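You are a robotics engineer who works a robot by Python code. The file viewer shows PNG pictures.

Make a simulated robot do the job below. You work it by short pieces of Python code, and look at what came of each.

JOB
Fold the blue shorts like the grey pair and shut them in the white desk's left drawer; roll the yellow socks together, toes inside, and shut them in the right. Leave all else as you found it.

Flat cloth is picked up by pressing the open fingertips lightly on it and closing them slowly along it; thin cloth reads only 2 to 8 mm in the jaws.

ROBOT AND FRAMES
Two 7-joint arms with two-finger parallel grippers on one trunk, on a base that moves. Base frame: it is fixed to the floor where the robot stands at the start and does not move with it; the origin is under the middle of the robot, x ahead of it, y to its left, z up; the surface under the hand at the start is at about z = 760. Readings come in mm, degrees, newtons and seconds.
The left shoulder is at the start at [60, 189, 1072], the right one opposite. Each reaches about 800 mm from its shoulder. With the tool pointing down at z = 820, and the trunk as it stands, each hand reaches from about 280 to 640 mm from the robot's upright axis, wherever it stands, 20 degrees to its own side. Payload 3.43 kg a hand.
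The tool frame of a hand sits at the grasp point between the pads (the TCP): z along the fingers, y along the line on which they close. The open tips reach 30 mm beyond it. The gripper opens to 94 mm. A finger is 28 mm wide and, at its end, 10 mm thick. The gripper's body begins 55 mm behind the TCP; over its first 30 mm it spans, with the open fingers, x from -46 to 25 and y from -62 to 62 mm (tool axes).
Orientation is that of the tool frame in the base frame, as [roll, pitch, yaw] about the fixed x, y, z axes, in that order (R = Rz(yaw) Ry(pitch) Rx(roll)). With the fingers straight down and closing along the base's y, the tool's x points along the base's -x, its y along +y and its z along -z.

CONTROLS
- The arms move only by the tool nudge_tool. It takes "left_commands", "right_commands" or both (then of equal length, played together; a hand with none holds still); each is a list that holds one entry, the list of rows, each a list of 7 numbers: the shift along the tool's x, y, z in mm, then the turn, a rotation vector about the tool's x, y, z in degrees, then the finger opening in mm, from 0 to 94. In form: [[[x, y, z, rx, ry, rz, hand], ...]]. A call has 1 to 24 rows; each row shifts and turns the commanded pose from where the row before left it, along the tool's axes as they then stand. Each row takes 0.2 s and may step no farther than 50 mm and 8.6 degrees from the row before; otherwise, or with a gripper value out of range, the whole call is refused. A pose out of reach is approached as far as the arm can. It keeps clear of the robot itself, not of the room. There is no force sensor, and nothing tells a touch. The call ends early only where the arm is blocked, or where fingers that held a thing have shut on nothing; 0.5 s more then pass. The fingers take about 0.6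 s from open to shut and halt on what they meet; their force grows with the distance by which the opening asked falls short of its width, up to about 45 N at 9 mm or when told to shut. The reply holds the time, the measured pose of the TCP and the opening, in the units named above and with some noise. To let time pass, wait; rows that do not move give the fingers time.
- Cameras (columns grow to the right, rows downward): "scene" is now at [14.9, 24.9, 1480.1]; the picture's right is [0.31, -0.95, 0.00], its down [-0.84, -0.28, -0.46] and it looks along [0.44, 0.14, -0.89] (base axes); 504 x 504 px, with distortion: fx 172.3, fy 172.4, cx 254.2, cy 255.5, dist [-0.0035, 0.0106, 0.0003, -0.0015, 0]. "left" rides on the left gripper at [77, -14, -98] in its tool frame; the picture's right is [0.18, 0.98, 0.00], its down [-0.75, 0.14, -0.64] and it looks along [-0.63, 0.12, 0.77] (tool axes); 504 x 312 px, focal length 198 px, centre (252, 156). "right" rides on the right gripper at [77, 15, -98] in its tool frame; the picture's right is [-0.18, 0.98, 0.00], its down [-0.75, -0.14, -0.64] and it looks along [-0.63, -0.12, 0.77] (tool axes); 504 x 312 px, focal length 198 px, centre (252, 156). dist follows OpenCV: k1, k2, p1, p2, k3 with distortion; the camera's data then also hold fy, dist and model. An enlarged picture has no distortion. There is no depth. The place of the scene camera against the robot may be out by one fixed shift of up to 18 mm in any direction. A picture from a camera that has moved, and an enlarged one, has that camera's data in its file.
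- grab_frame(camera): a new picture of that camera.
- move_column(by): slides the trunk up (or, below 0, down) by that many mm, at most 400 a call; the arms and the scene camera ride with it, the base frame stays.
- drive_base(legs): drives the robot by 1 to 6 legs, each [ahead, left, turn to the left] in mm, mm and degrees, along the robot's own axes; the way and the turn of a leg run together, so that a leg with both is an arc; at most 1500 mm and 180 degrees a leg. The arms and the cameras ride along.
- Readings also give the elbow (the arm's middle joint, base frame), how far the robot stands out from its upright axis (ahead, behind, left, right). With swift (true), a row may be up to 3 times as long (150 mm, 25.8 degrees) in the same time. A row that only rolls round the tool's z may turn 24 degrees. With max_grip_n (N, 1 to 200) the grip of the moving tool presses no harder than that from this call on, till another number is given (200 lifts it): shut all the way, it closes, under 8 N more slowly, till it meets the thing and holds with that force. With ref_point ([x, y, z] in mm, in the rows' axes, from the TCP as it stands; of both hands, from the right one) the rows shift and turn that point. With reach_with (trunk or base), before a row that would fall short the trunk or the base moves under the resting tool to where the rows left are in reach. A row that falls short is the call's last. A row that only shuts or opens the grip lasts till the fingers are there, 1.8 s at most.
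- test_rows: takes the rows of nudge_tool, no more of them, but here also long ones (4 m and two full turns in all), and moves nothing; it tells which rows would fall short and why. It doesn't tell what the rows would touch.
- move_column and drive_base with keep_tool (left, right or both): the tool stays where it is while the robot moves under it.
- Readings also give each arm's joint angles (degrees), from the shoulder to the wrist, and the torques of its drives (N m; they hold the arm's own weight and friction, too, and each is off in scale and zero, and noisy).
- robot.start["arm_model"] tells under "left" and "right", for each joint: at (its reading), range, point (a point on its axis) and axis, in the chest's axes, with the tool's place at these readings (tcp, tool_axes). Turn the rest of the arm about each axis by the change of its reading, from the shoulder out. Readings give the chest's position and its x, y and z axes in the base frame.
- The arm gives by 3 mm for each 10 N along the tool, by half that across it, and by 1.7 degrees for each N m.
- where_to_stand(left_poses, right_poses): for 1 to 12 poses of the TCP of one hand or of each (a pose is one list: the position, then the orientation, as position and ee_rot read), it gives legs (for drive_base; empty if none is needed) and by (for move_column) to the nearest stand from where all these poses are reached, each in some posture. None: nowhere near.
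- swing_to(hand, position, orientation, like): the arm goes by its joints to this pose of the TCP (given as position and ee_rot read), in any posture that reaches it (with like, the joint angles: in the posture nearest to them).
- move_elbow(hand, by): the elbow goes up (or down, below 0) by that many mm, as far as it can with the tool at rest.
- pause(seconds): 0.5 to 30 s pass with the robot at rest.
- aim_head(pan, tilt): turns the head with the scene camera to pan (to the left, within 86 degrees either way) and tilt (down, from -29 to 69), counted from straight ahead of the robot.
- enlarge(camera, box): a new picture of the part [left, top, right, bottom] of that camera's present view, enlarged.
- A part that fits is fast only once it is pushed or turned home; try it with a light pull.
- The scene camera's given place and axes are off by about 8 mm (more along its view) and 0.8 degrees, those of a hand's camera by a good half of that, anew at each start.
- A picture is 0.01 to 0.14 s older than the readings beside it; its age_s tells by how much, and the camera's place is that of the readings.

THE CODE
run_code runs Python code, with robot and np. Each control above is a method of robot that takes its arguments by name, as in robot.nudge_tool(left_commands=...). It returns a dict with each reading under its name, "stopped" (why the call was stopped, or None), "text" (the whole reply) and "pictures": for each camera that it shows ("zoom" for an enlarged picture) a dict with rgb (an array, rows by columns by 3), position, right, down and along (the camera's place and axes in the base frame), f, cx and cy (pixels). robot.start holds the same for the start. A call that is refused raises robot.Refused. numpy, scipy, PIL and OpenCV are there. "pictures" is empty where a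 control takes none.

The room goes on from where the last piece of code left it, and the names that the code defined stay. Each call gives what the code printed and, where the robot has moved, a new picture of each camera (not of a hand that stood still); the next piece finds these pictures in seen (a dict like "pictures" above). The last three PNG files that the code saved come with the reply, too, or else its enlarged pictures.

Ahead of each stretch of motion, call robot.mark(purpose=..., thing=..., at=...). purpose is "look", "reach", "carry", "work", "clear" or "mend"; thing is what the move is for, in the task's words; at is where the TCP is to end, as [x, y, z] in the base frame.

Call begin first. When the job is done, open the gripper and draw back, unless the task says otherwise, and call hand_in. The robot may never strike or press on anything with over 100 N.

Request:
begin()

```text
The code runs in /workdir/runs/start0.
clock: 0.0
left_position: [338.1, 286.3, 863.2]
left_ee_rot: [179.9, 0.4, -180.0]
left_width: 93.8
left_joint angles: [19.3, 9.4, 37.9, 112.6, 0.1, 19.7, -19.4]
left_joint torques: [-0.2, -8.29, -7.63, -2.4, 0.0, 0.06, 0.02]
left_elbow: [216.8, 244.1, 1310.9]
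right_position: [343.2, -61.1, 889.0]
right_ee_rot: [-179.6, -0.2, 179.8]
right_width: 93.8
right_joint angles: [-24.4, 15.5, 23.1, 117.3, -0.7, 24.4, 25.2]
right_joint torques: [-0.36, -9.33, -7.71, -3.4, -0.06, 0.0, 0.03]
right_elbow: [213.0, -119.0, 1328.1]
trunk travel left (down, up): [-644.0, 346.0]
robot x, y, heading: [0.2, -0.3, -0.0]
stands out: [400.0, 230.0, 350.0, 280.0]
chest position: [1.3, 0.8, 1071.6]
chest axes: [[1.0, 0.0, -0.0012], [0.0, 1.0, -0.0007], [0.0012, 0.0007, 1.0]]
head pan, tilt: [18.1, 62.4]
at 0 s; pictures: scene, right, left
```

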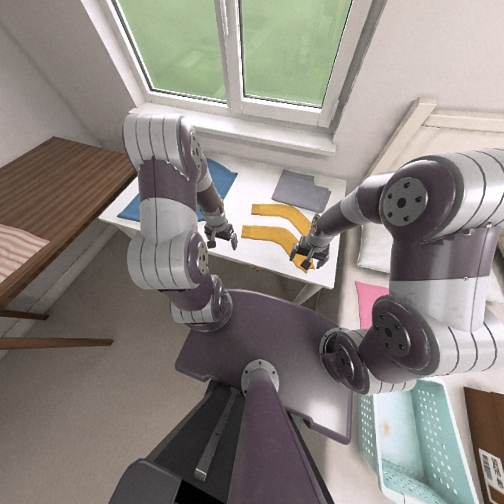

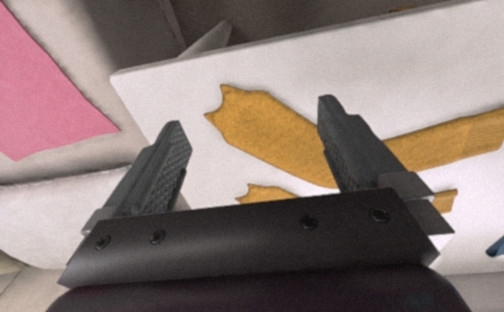

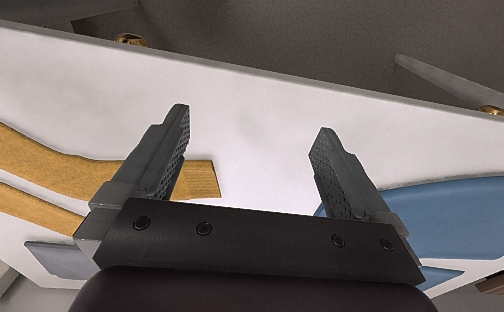

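```python
import json
from PIL import Image
print(robot.start.keys())
print(json.dumps(robot.start['arm_model'],default=str))
for k,p in robot.start['pictures'].items():
    print(k,{a:(b if a!='rgb' else b.shape) for a,b in p.items()})
r=robot.enlarge(camera='scene',box=[90,120,360,330])
print(r['text'])
Image.fromarray(r['pictures']['zoom']['rgb']).save('z0.png')
r=robot.enlarge(camera='scene',box=[230,150,360,280])
Image.fromarray(r['pictures']['zoom']['rgb']).save('z1.png')
r=robot.enlarge(camera='scene',box=[100,130,250,280])
Image.fromarray(r['pictures']['zoom']['rgb']).save('z2.png')
print({a:(b if a!='rgb' else b.shape) for a,b in r['pictures']['zoom'].items()})
```

```text
dict_keys(['stopped', 'text', 'clock', 'left_position', 'left_ee_rot', 'left_width', 'left_joint angles', 'left_joint torques', 'left_elbow', 'right_position', 'right_ee_rot', 'right_width', 'right_joint angles', 'right_joint torques', 'right_elbow', 'trunk travel left (down, up)', 'robot x, y, heading', 'stands out', 'chest position', 'chest axes', 'head pan, tilt', 'pictures', 'arm_model'])
{"left": {"at": [19.32, 9.37, 37.86, 112.61, 0.09, 19.66, -19.39], "range": [[-129.0, 129.0], [-18.0, 155.0], [-26.0, 95.0], [2.0, 147.0], [-164.0, 164.0], [-115.0, 55.0], [-172.0, 172.0]], "point": [[58.9, 188.2, -99.4], [58.8, 188.1, 0.6], [83.0, 196.6, 157.3], [215.1, 242.9, 239.8], [274.0, 263.5, 170.6], [334.0, 284.6, -2.0], [334.7, 284.8, -72.0]], "axis": [[-0.0012, -0.0007, 1.0], [-0.3308, 0.9437, 0.0002], [-0.3308, 0.9437, 0.0002], [-0.3308, 0.9437, 0.0002], [-0.3263, -0.1146, 0.9383], [-0.3322, 0.9432, -0.0003], [-0.0096, -0.0031, 0.9999]], "slides": [false, false, false, false, false, false, false], "tcp": [336.0, 285.2, -207.0], "tool_axes": [[-1.0, -0.0001, -0.0096], [-0.0002, 1.0, 0.0031], [0.0096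, 0.0031, -0.9999]]}, "right": {"at": [-24.42, 15.5, 23.08, 117.31, -0.68, 24.4, 25.22], "range": [[-129.0, 129.0], [-18.0, 155.0], [-26.0, 95.0], [2.0, 147.0], [-164.0, 164.0], [-115.0, 55.0], [-172.0, 172.0]], "point": [[58.9, -189.5, -99.7], [58.8, -189.5, 0.3], [97.2, -172.1, 153.4], [211.9, -120.0, 256.0], [273.0, -92.3, 191.3], [341.6, -61.1, 23.5], [341.5, -61.5, -46.5]], "axis": [[0.0012, 0.0007, -1.0], [-0.4135, 0.9105, 0.0001], [-0.4135, 0.9105, 0.0001], [-0.4135, 0.9105, 0.0001], [0.3728, 0.1694, -0.9123], [-0.4233, 0.906, -0.0047], [-0.0015, -0.0059, -1.0]], "slides": [false, false, false, false, false, false, false], "tcp": [341.3, -62.3, -181.5], "tool_axes": [[-1.0, 0.0031, 0.0015], [0.003, 1.0, -0.0059], [-0.0015, -0.0059, -1.0]]}}
scene {'position': array([  14.9,   24.9, 1480.1]), 'right': array([ 3.105e-01, -9.506e-01,  3.000e-04]), 'down': array([-0.8433, -0.2756, -0.4614]), 'along': array([ 0.4387,  0.1431, -0.8872]), 'f': 172.3, 'cx': 254.2, 'cy': 255.5, 'fy': 172.4, 'dist': array([-0.0035,  0.0106,  0.0003, -0.0015,  0.    ]), 'model': 'radial', 'age_s': 0.053, 'rgb': (504, 504, 3)}
right {'position': array([265.8, -45.5, 986.5]), 'right': array([ 0.1863,  0.9825, -0.006 ]), 'down': array([ 0.7554, -0.1394,  0.6402]), 'along': array([ 0.6282, -0.1238, -0.7681]), 'f': 198.2, 'cx': 252.0, 'cy': 156.0, 'age_s': 0.039, 'rgb': (312, 504, 3)}
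left {'position': array([260.6, 271.9, 960. ]), 'right': array([-0.1851,  0.9827,  0.0023]), 'down': array([0.7484, 0.1394, 0.6485]), 'along': array([ 0.6369,  0.1217, -0.7612]), 'f': 198.2, 'cx': 252.0, 'cy': 156.0, 'age_s': 0.048, 'rgb': (312, 504, 3)}
1.88 times; it has an f, cx and cy of its own
{'position': array([  14.9,   24.9, 1480.1]), 'right': array([ 3.105e-01, -9.506e-01,  3.000e-04]), 'down': array([-0.8433, -0.2756, -0.4614]), 'along': array([ 0.4387,  0.1431, -0.8872]), 'f': 579.4, 'cx': 515.9, 'cy': 421.4, 'age_s': 0.053, 'rgb': (504, 504, 3)}
at 0 s; pictures: z0.png, z1.png, z2.png
```

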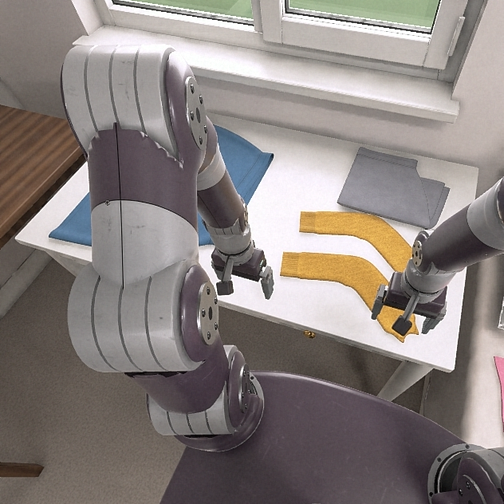

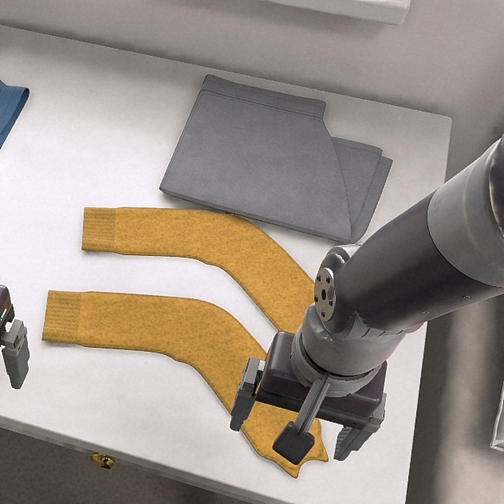

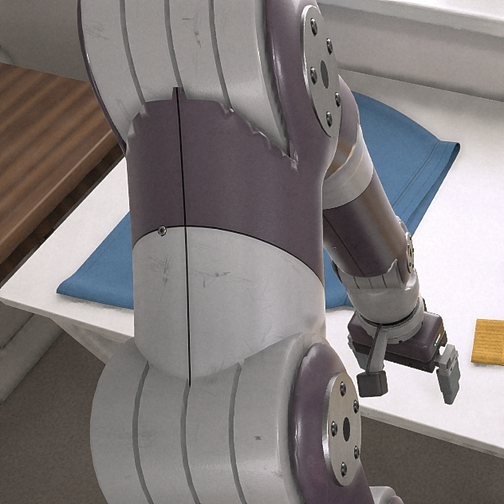

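```python
import cv2
from scipy.spatial.transform import Rotation as Rot
def proj(p,P):
    P=np.asarray(P,float); d=P-p['position']
    x=d@p['right']; y=d@p['down']; z=d@p['along']
    xn=x/z; yn=y/z
    if 'dist' in p and p.get('dist') is not None:
        k1,k2,p1,p2,k3=p['dist']; r2=xn*xn+yn*yn
        f=1+k1*r2+k2*r2*r2+k3*r2**3
        xd=xn*f+2*p1*xn*yn+p2*(r2+2*xn*xn); yd=yn*f+p1*(r2+2*yn*yn)+2*p2*xn*yn
        xn,yn=xd,yd
    u=xn*p['f']+p['cx']; v=yn*p.get('fy',p['f'])+p['cy']
    u=np.where(z>1,u,-1e4); v=np.where(z>1,v,-1e4)
    return np.stack([u,v],-1)
def ray(p,u,v):
    if 'dist' in p and p.get('dist') is not None:
        K=np.array([[p['f'],0,p['cx']],[0,p.get('fy',p['f']),p['cy']],[0,0,1]])
        xn,yn=cv2.undistortPoints(np.array([[[u,v]]],float),K,np.array(p['dist']))[0,0]
    else:
        xn=(u-p['cx'])/p['f']; yn=(v-p['cy'])/p['f']
    d=p['right']*xn+p['down']*yn+p['along']
    return d/np.linalg.norm(d)
def onz(p,u,v,z=760):
    d=ray(p,u,v); t=(z-p['position'][2])/d[2]
    return p['position']+t*d
def tri(obs):
    A=np.zeros((3,3));b=np.zeros(3)
    for p,u,v in obs:
        d=ray(p,u,v);M=np.eye(3)-np.outer(d,d);A+=M;b+=M@p['position']
    X=np.linalg.solve(A,b)
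    err=[np.linalg.norm(np.cross(X-p['position'],ray(p,u,v))) for p,u,v in obs]
    return X,err
def ortho(pics,xr,yr,z=760,s=1.0,grid=50,name=None):
    # picture: up=+x, left=+y
    xs=np.arange(xr[1],xr[0],-1/s); ys=np.arange(yr[1],yr[0],-1/s)
    X,Y=np.meshgrid(xs,ys,indexing='ij')
    P=np.stack([X,Y,np.full_like(X,z)],-1)
    out=np.zeros(X.shape+(3,),np.uint8)
    for p in pics:
        uv=proj(p,P).astype(np.float32)
        h,w=p['rgb'].shape[:2]
        im=cv2.remap(p['rgb'],uv[...,0],uv[...,1],cv2.INTER_CUBIC)
        m=(uv[...,0]>=1)&(uv[...,0]<w-2)&(uv[...,1]>=1)&(uv[...,1]<h-2)
        out[m]=im[m]
    if grid:
        ov=out.copy()
        for x in range(int(np.ceil(xr[0]/grid)*grid),int(xr[1]),grid):
            r=int(round((xr[1]-x)*s)); cv2.line(ov,(0,r),(out.shape[1],r),(255,0,0),1)
        for y in range(int(np.ceil(yr[0]/grid)*grid),int(yr[1]),grid):
            c=int(round((yr[1]-y)*s)); cv2.line(ov,(c,0),(c,out.shape[0]),(255,0,0),1)
        out=cv2.addWeighted(out,0.75,ov,0.25,0)
        for x in range(int(np.ceil(xr[0]/grid)*grid),int(xr[1]),grid):
            r=int(round((xr[1]-x)*s)); cv2.putText(out,str(x),(2,r-2),0,0.4,(255,0,0),1)
        for y in range(int(np.ceil(yr[0]/grid)*grid),int(yr[1]),grid):
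            c=int(round((yr[1]-y)*s)); cv2.putText(out,str(y),(c+2,12),0,0.4,(255,0,0),1)
    if name: Image.fromarray(out).save(name)
    return out
def zoom(cam,box,name=None):
    p=robot.enlarge(camera=cam,box=[int(b) for b in box])['pictures']['zoom']
    if name: Image.fromarray(p['rgb']).save(name)
    return p
def scene_tiles(xr,yr,z=760,size=100):
    p=robot.grab_frame(camera='scene')['pictures']['scene']
    c=proj(p,np.array([[x,y,z] for x in np.linspace(*xr,5) for y in np.linspace(*yr,5)]))
    u0,v0=np.clip(c.min(0)-3,0,504);u1,v1=np.clip(c.max(0)+3,0,504)
    nu=int(np.ceil((u1-u0-6)/(size-6)));nv=int(np.ceil((v1-v0-6)/(size-6)))
    T=[p]
    for i in range(max(nu,1)):
        for j in range(max(nv,1)):
            a=min(u0+i*(size-6),504-size);b=min(v0+j*(size-6),504-size)
            T.append(zoom('scene',[a,b,a+size,b+size]))
    return T
T0=scene_tiles((200,900),(-300,950))
print(len(T0))
ortho(T0,(200,900),(-300,950),s=1.0,name='o0.png')
ortho(T0,(450,780),(-220,150),s=2.5,name='o1.png')
S0=robot.start['pictures']
ortho([S0['left']],(200,900),(-300,950),s=1.0,name='o2.png');
```

```text
7
at 0 s; pictures: o0.png, o1.png, o2.png
```

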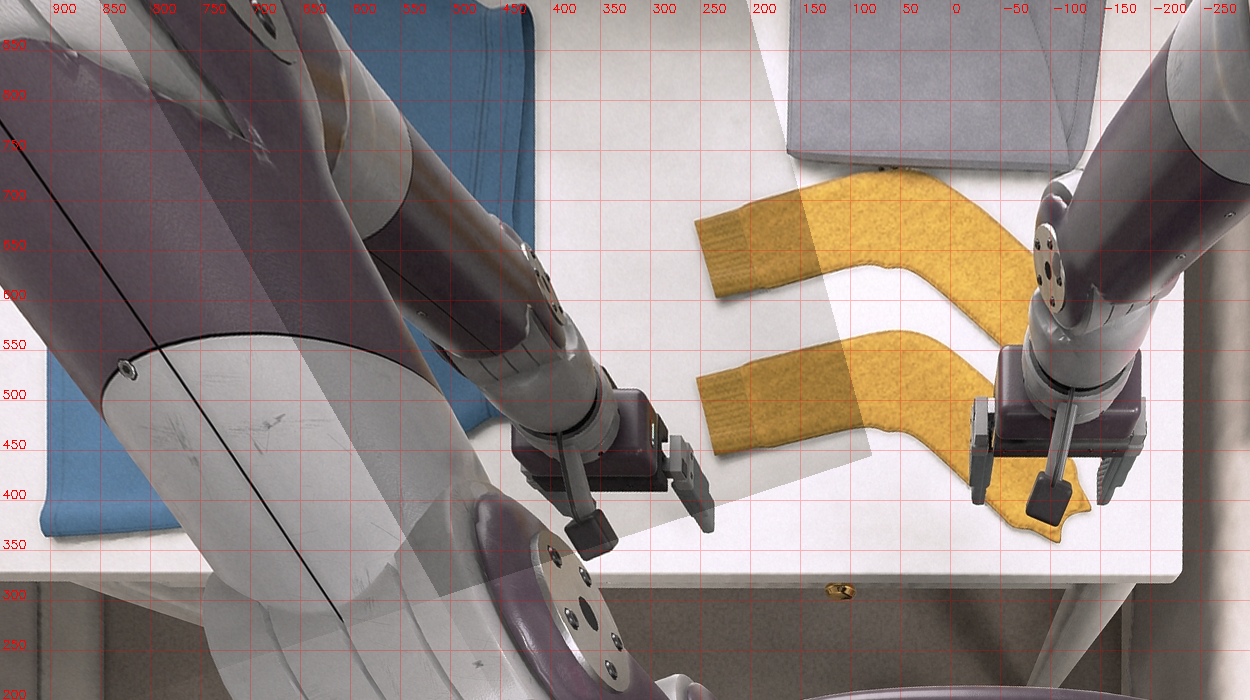

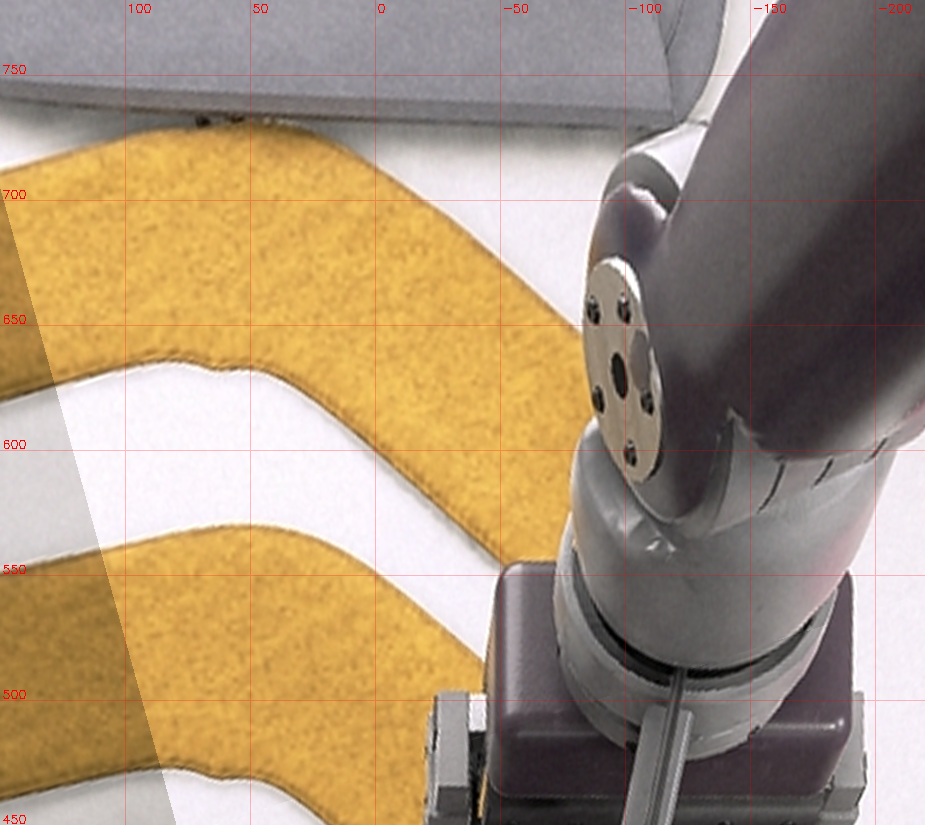

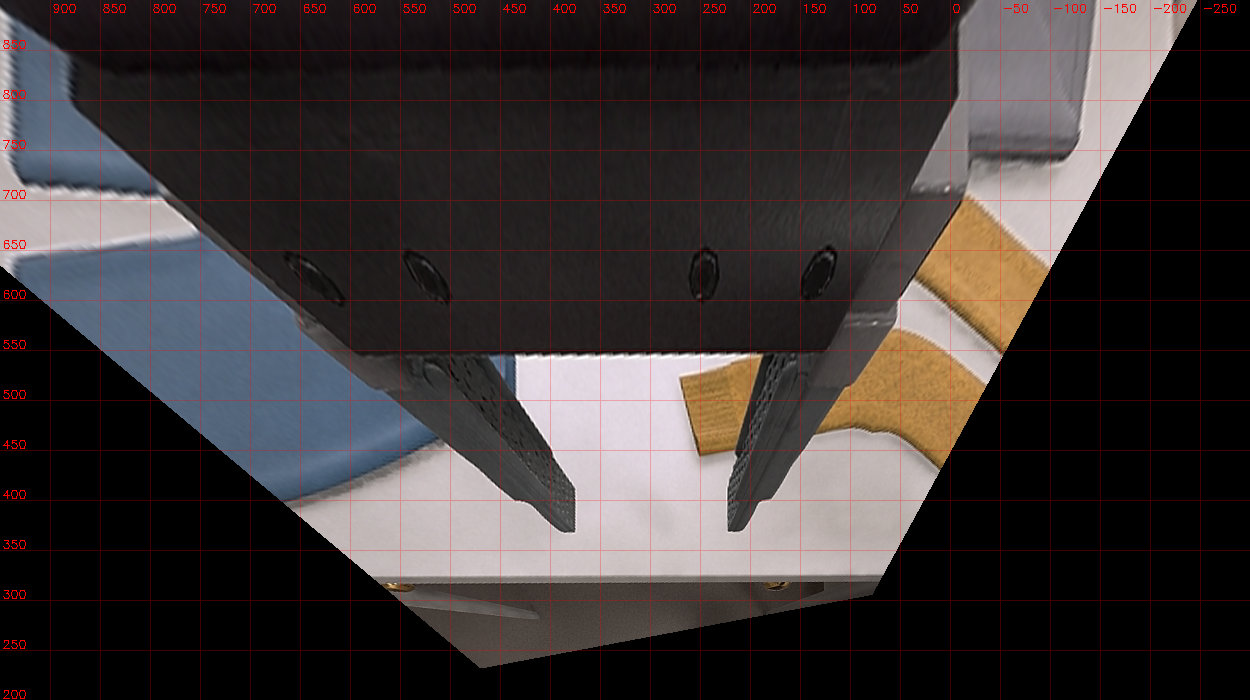

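```python
p=zoom('scene',[262,155,346,239],'g0.png')
ortho([p],(700,1050),(-250,250),z=770,s=2,name='g1.png')
T0=scene_tiles((200,1150),(-300,1150))
ortho(T0,(200,1150),(-300,1150),s=0.8,name='o0.png');
```

```text
at 0 s; pictures: g0.png, g1.png, o0.png
```

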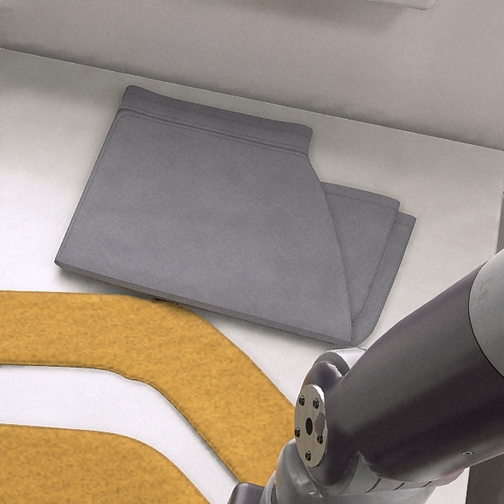

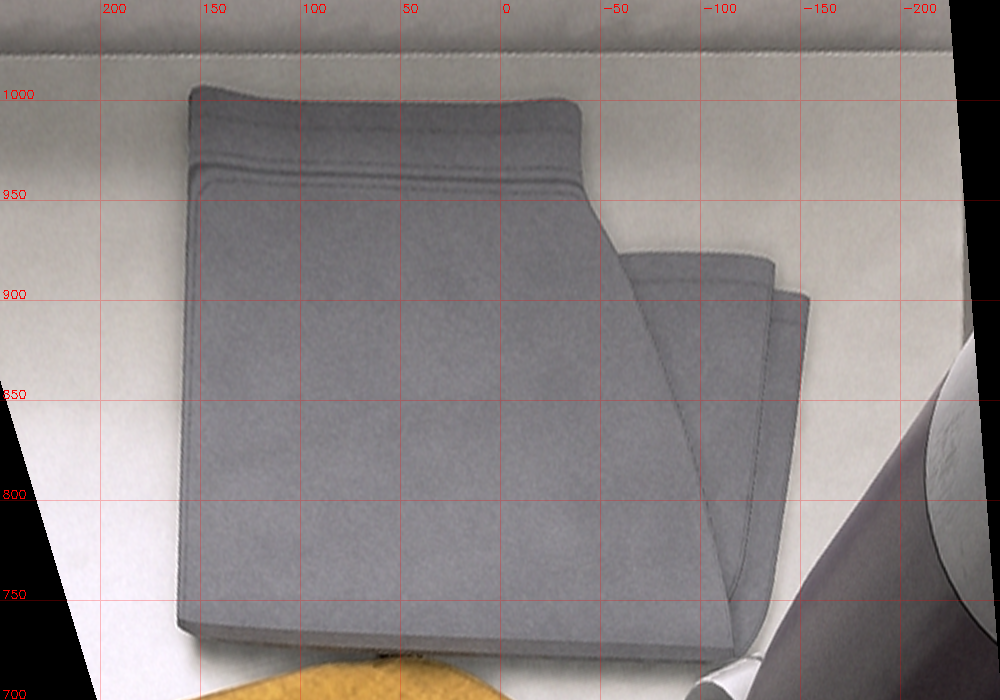

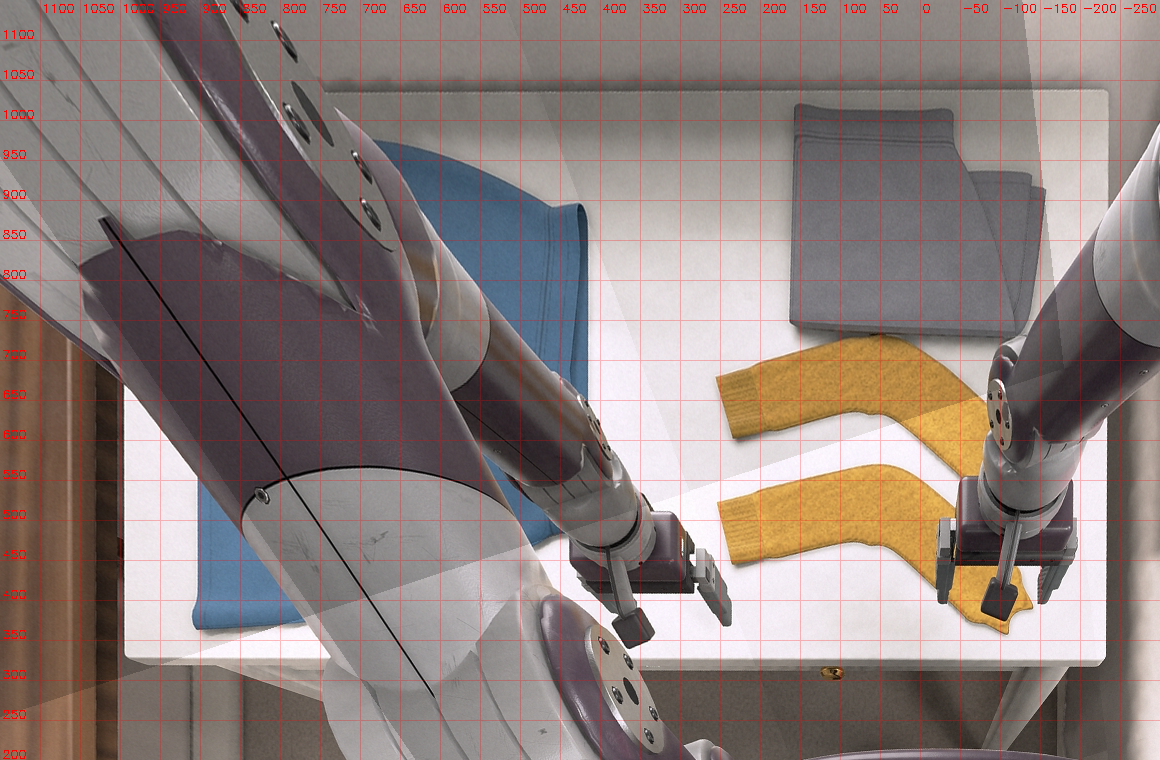

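```python
S=robot.grab_frame(camera='scene')['pictures']['scene']
ortho([S],(-700,1300),(-900,1700),z=750,s=0.45,grid=100,name='o0.png')
ortho([S],(-700,1300),(-900,1700),z=0,s=0.45,grid=100,name='o1.png')
p=zoom('scene',[0,120,252,372],'z0.png')
```

```text
at 0 s; pictures: o0.png, o1.png, z0.png
```

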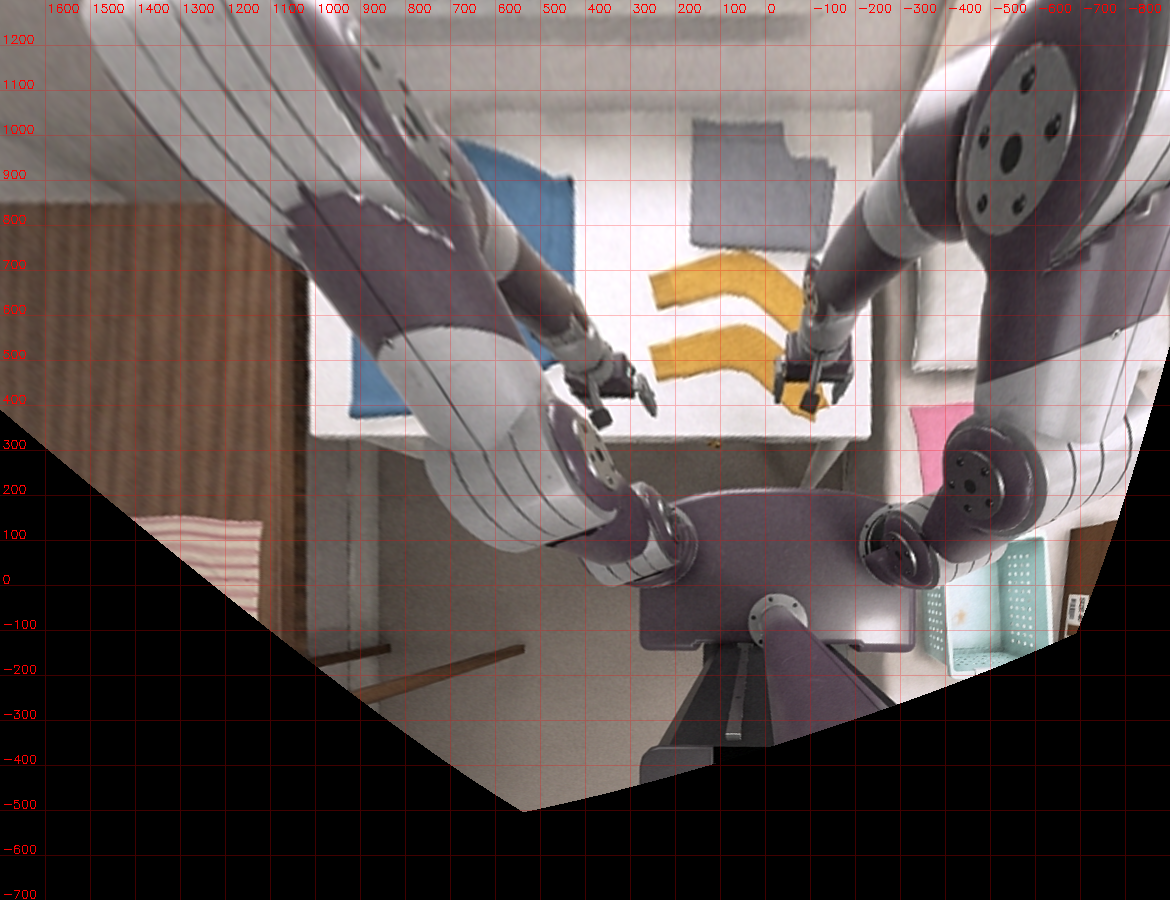

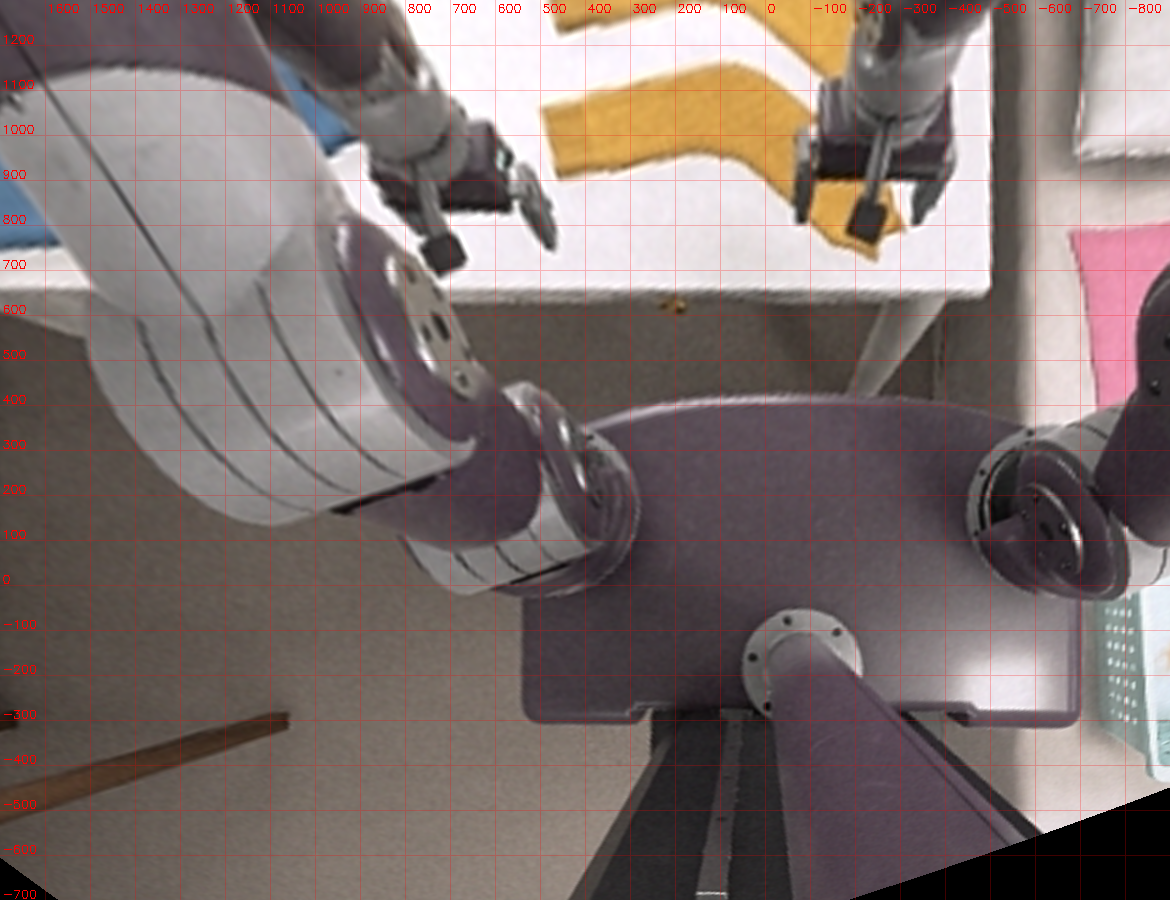

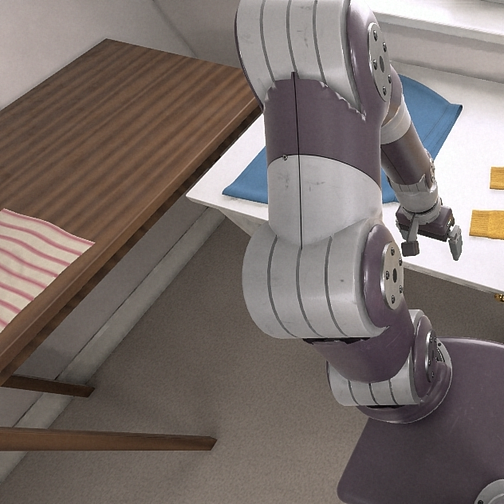

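```python
pl1=zoom('left',[80,10,206,88],'z0.png')
pl2=zoom('left',[378,50,504,128],'z1.png')
ps=zoom('scene',[216,228,300,312],'z2.png')
for p in (pl1,pl2,ps): print({a:(b if a!='rgb' else b.shape) for a,b in p.items()})
```

```text
{'position': array([260.6, 271.9, 960. ]), 'right': array([-0.1851,  0.9827,  0.0023]), 'down': array([0.7484, 0.1394, 0.6485]), 'along': array([ 0.6369,  0.1217, -0.7612]), 'f': 792.8, 'cx': 688.0, 'cy': 584.0, 'age_s': 0.048, 'rgb': (312, 504, 3)}
{'position': array([260.6, 271.9, 960. ]), 'right': array([-0.1851,  0.9827,  0.0023]), 'down': array([0.7484, 0.1394, 0.6485]), 'along': array([ 0.6369,  0.1217, -0.7612]), 'f': 792.8, 'cx': -504.0, 'cy': 424.0, 'age_s': 0.048, 'rgb': (312, 504, 3)}
{'position': array([  14.9,   24.9, 1480.1]), 'right': array([ 3.105e-01, -9.506e-01,  3.000e-04]), 'down': array([-0.8433, -0.2756, -0.4614]), 'along': array([ 0.4387,  0.1431, -0.8872]), 'f': 1033.4, 'cx': 228.6, 'cy': 164.7, 'age_s': 0.053, 'rgb': (504, 504, 3)}
at 0 s; pictures: z0.png, z1.png, z2.png
```

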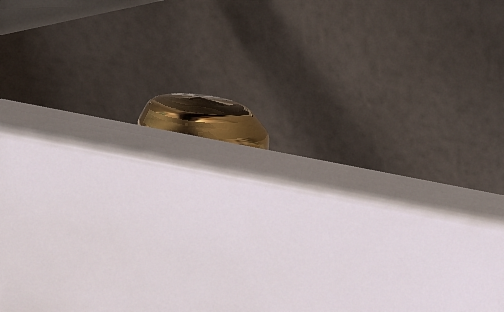

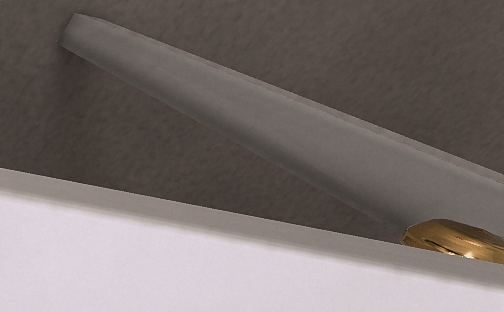

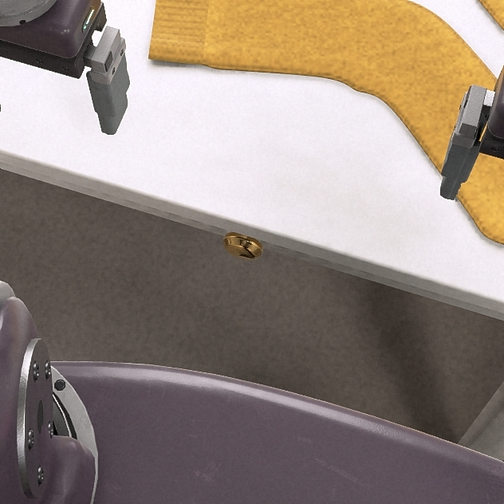

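```python
print(tri([(pl1,203,103),(ps,243,249)]))
pl3=zoom('left',[160,140,244,192],'z0.png')
ps2=zoom('scene',[216,186,300,270],'z1.png')
pr=zoom('right',[180,70,306,148],'z2.png')
print(robot.where_to_stand(left_poses=[[380,890,780,180,0,180],[740,890,800,180,0,180]],right_poses=[[490,440,780,180,0,180],[650,440,800,180,0,180]])['text'])
```

```text
(array([343.4000176 , 121.51144971, 655.66793774]), [np.float64(4.858678809982817), np.float64(4.858678809982693)])
legs: [[300.0, 450.0, 0.0]]
by: -100.0
at 0 s; pictures: scene, z0.png, z1.png, z2.png
```

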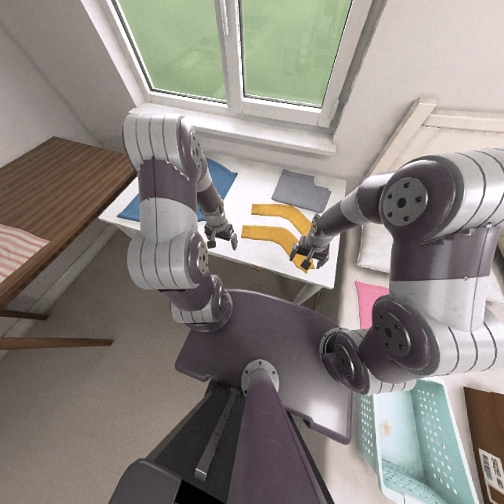

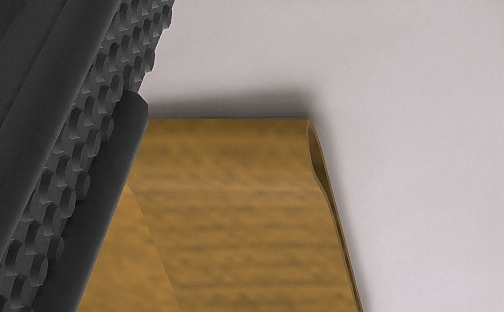

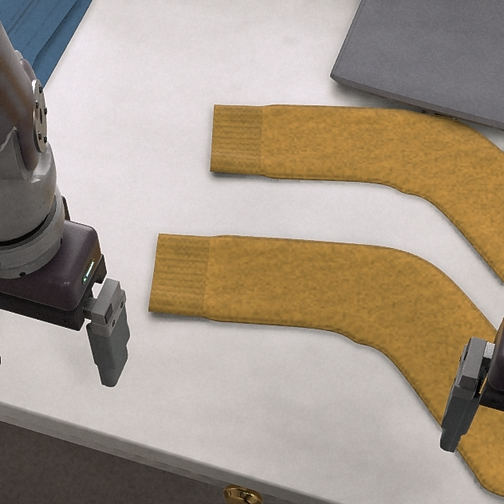

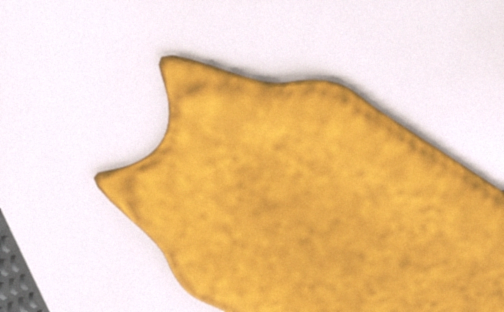

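```python
print('left front leg foot',onz(pl2,66,32,0))
def Rm(e): return Rot.from_euler('xyz',e,degrees=True).as_matrix()
def Eu(R): return Rot.from_matrix(R).as_euler('xyz',degrees=True)
R0=Rm([180,0,180])
def Rax(ax,deg):
    ax=np.asarray(ax,float); return Rot.from_rotvec(ax/np.linalg.norm(ax)*np.radians(deg)).as_matrix()
def ori(yaw=0,tilt=0,tdir=0):
    # fingers down, yaw about z; then lean so that the fingers point toward horizontal direction tdir by tilt degrees
    a=np.radians(tdir); ax=[np.sin(a),-np.cos(a),0]
    return Rax(ax,tilt)@Rax([0,0,1],yaw)@R0
last=robot.start
CMD={}
def sync(r=None,hands=('left','right')):
    r=r or last
    for h in hands:
        w=CMD[h][2] if h in CMD else 94.0
        CMD[h]=[np.array(r[h+'_position'],float),Rm(r[h+'_ee_rot']),w]
sync()
def show(r=None):
    r=r or last
    print('t',r['clock'],'stopped',r['stopped'],'base',r['robot x, y, heading'],'chest z',r['chest position'][2],'out',r['stands out'])
    for h in ('left','right'):
        print(' ',h,r[h+'_position'],r[h+'_ee_rot'],'w',r[h+'_width'],'| cmd',np.round(CMD[h][0],1),'\n     q',r[h+'_joint angles'],'tau',r[h+'_joint torques'])
def drive(legs,**k):
    global last
    b0=np.array(last['robot x, y, heading'])
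    last=robot.drive_base(legs=legs,**k)
    sync(); show(); return last
robot.mark(purpose='reach',thing='blue shorts',at=[338,926,863])
r=drive([[0,640,0]])
print(r['text'])
T1=scene_tiles((250,1100),(250,1100))
ortho(T1,(250,1100),(250,1100),s=1.2,name='o0.png');
```

```text
left front leg foot [379.48682174 946.71561768   0.        ]
t 3.6 stopped None base [-0.8, 635.2, -0.4] chest z 1071.7 out [400.0, 230.0, 350.0, 280.0]
  left [340.5, 919.2, 863.6] [179.9, 0.4, 179.7] w 93.8 | cmd [340.5 919.2 863.6] 
     q [19.3, 9.4, 37.8, 112.6, 0.1, 19.8, -19.5] tau [0.27, -8.06, -8.08, -2.47, 0.06, 0.1, 0.04]
  right [344.2, 571.4, 889.1] [-179.6, -0.3, 179.5] w 93.8 | cmd [344.2 571.4 889.1] 
     q [-24.4, 15.5, 23.0, 117.3, -0.7, 24.5, 25.3] tau [-0.47, -8.94, -7.88, -3.81, -0.06, 0.04, 0.07]
clock: 3.6
left_position: [340.5, 919.2, 863.6]
left_ee_rot: [179.9, 0.4, 179.7]
left_width: 93.8
left_joint angles: [19.3, 9.4, 37.8, 112.6, 0.1, 19.8, -19.5]
left_joint torques: [0.27, -8.06, -8.08, -2.47, 0.06, 0.1, 0.04]
left_elbow: [218.9, 877.9, 1311.0]
right_position: [344.2, 571.4, 889.1]
right_ee_rot: [-179.6, -0.3, 179.5]
right_width: 93.8
right_joint angles: [-24.4, 15.5, 23.0, 117.3, -0.7, 24.5, 25.3]
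right_joint torques: [-0.47, -8.94, -7.88, -3.81, -0.06, 0.04, 0.07]
right_elbow: [214.2, 514.9, 1328.0]
trunk travel left (down, up): [-644.0, 346.0]
robot x, y, heading: [-0.8, 635.2, -0.4]
stands out: [400.0, 230.0, 350.0, 280.0]
chest position: [2.2, 634.8, 1071.7]
chest axes: [[1.0, -0.005, -0.0011], [0.005, 1.0, 0.0003], [0.0011, -0.0003, 1.0]]
head pan, tilt: [18.1, 62.4]
at 4 s; pictures: scene, right, left, o0.png
```

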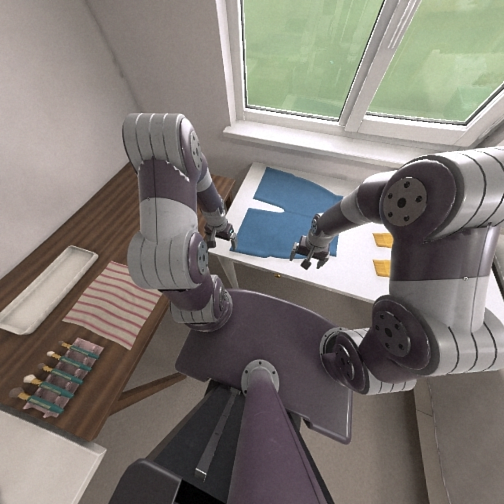

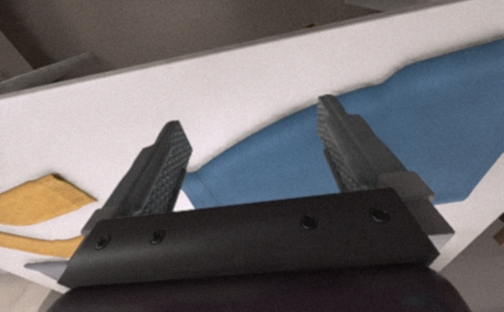

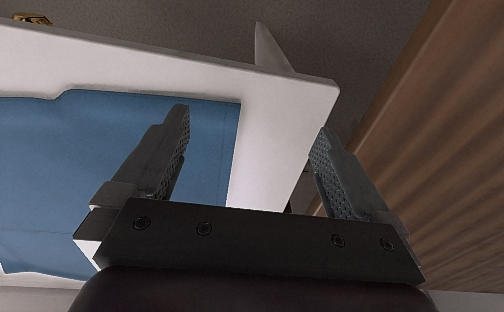

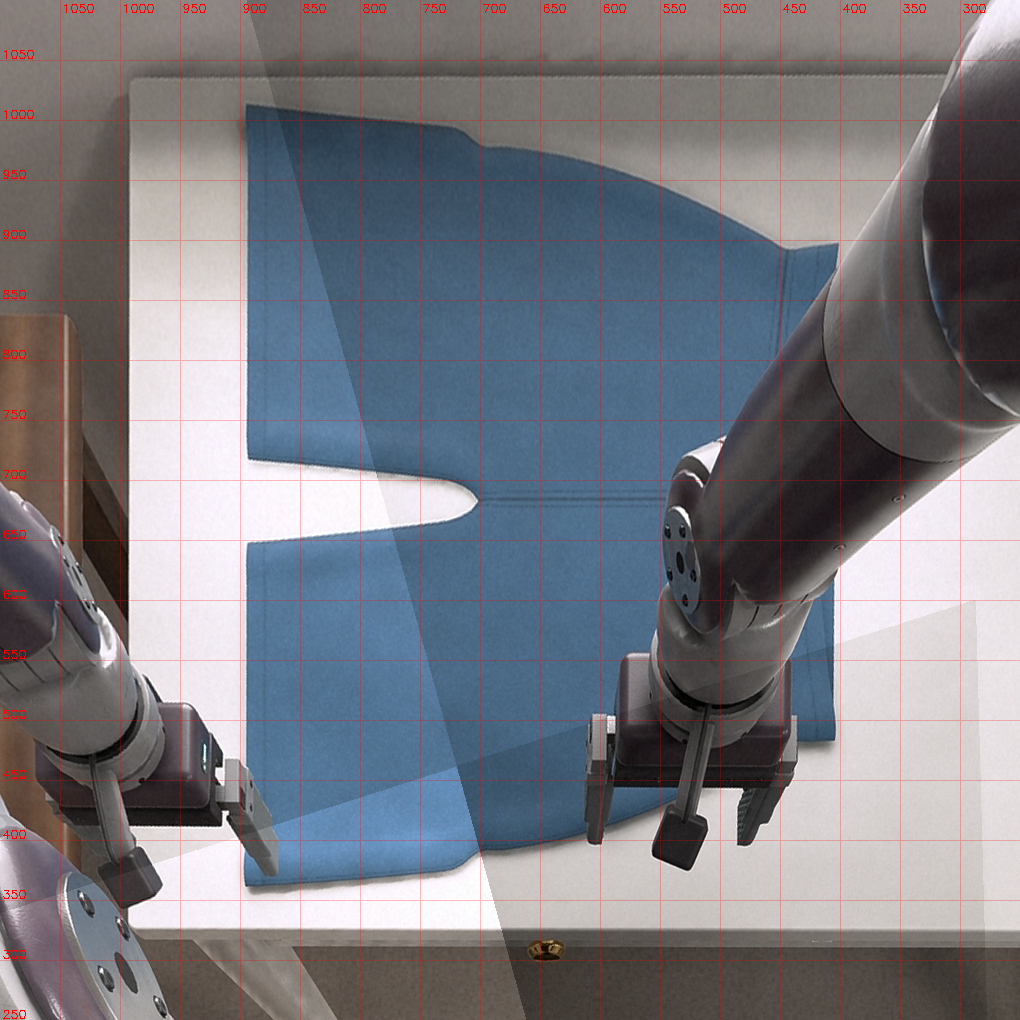

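```python
V1={k:robot.grab_frame(camera=k)['pictures'][k] for k in ('scene','left','right')}
L1=[V1['left'],zoom('left',[0,0,252,156]),zoom('left',[150,50,360,180])]
R1=[V1['right'],zoom('right',[252,20,504,176]),zoom('right',[100,110,310,240]),zoom('right',[0,140,168,244])]
ortho(L1,(280,700),(600,1050),s=2,name='o0.png')
ortho(R1,(280,700),(200,950),s=1.5,name='o1.png')
ortho(T1,(280,700),(200,1050),s=1.5,name='o2.png');
```

```text
at 4 s; pictures: o0.png, o1.png, o2.png
```

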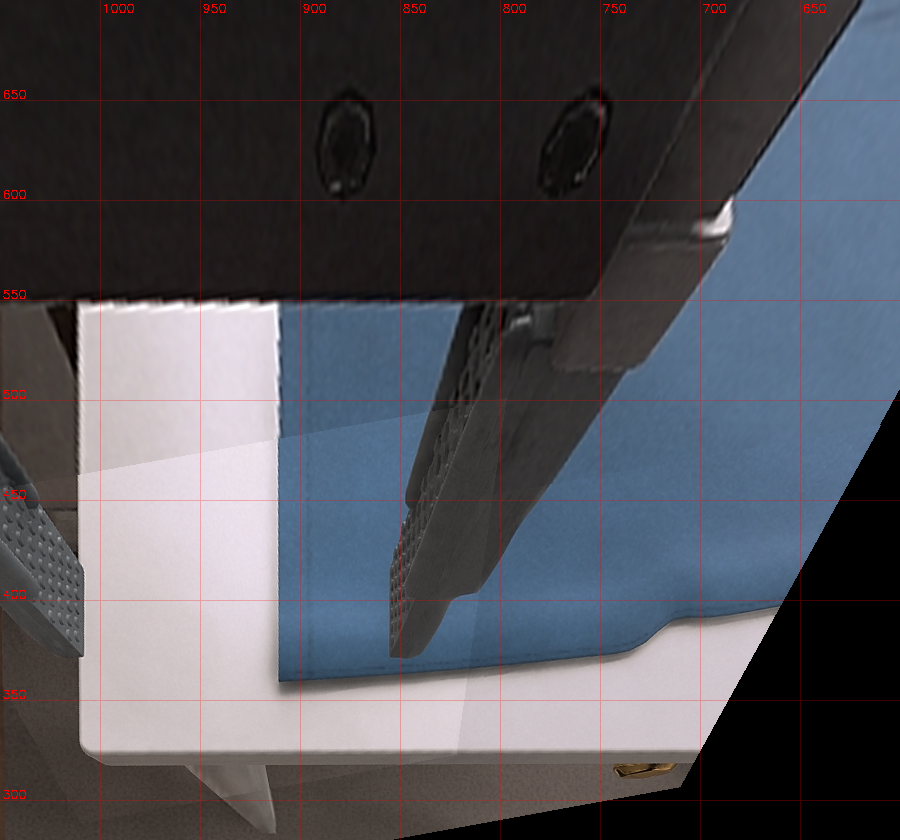

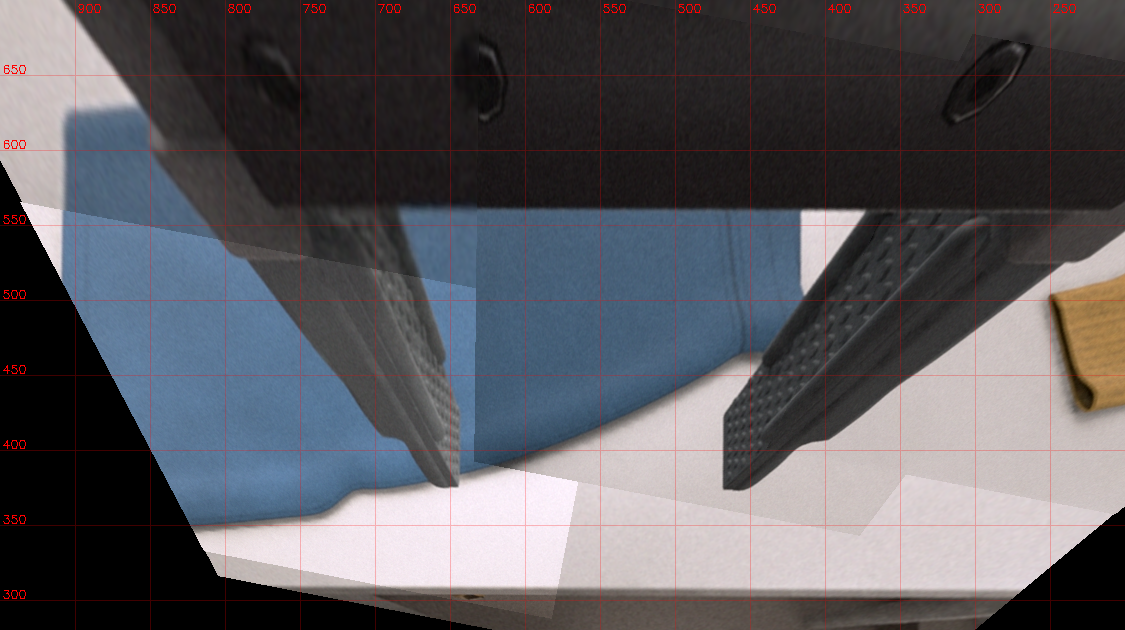

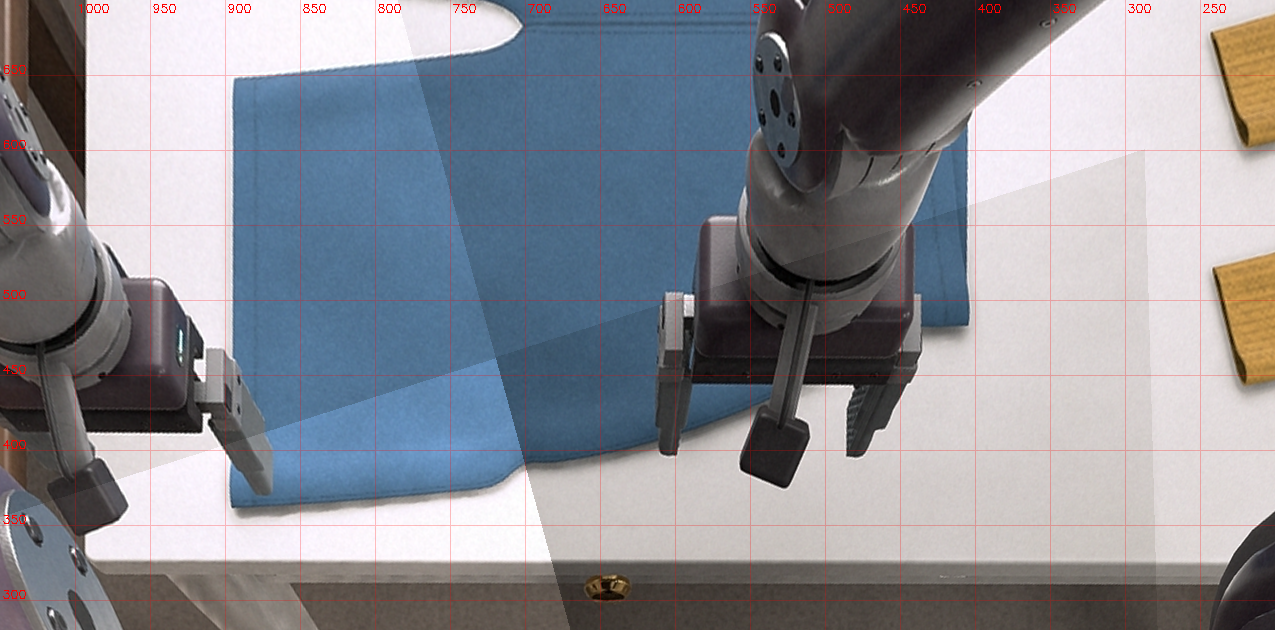

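```python
def tile(ims,cols,name,gridstep=50):
    out=[]
    for im in ims:
        im=im.copy()
        if gridstep:
            for u in range(0,im.shape[1],gridstep):
                cv2.line(im,(u,0),(u,6),(255,0,0),1); cv2.putText(im,str(u),(u+2,16),0,0.35,(255,0,0),1)
            for v in range(0,im.shape[0],gridstep):
                cv2.line(im,(0,v),(6,v),(255,0,0),1); cv2.putText(im,str(v),(8,v+4),0,0.35,(255,0,0),1)
        out.append(im)
    H=max(i.shape[0] for i in out);W=max(i.shape[1] for i in out)
    rows=int(np.ceil(len(out)/cols)); M=np.zeros((H*rows,W*cols,3),np.uint8)
    for k,i in enumerate(out): M[(k//cols)*H:(k//cols)*H+i.shape[0],(k%cols)*W:(k%cols)*W+i.shape[1]]=i
    Image.fromarray(M).save(name); return M
Z={}
Z['l1']=zoom('left',[130,90,256,168]);Z['l2']=zoom('left',[270,110,396,188])
Z['r1']=zoom('right',[120,105,246,183]);Z['r2']=zoom('right',[270,85,396,163])
tile([Z[k]['rgb'] for k in ('l1','l2','r1','r2')],2,'a.png')
Z['l3']=zoom('left',[110,180,236,258]);Z['l4']=zoom('left',[300,200,426,278])
Z['r3']=zoom('right',[70,190,196,268]);Z['r4']=zoom('right',[280,170,406,248])
tile([Z[k]['rgb'] for k in ('l3','l4','r3','r4')],2,'b.png')
Z['s1']=zoom('scene',[180,200,264,284]);Z['s2']=zoom('scene',[268,210,352,294])
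tile([Z[k]['rgb'] for k in ('s1','s2')],2,'c.png');
```

```text
at 4 s; pictures: a.png, b.png, c.png
```

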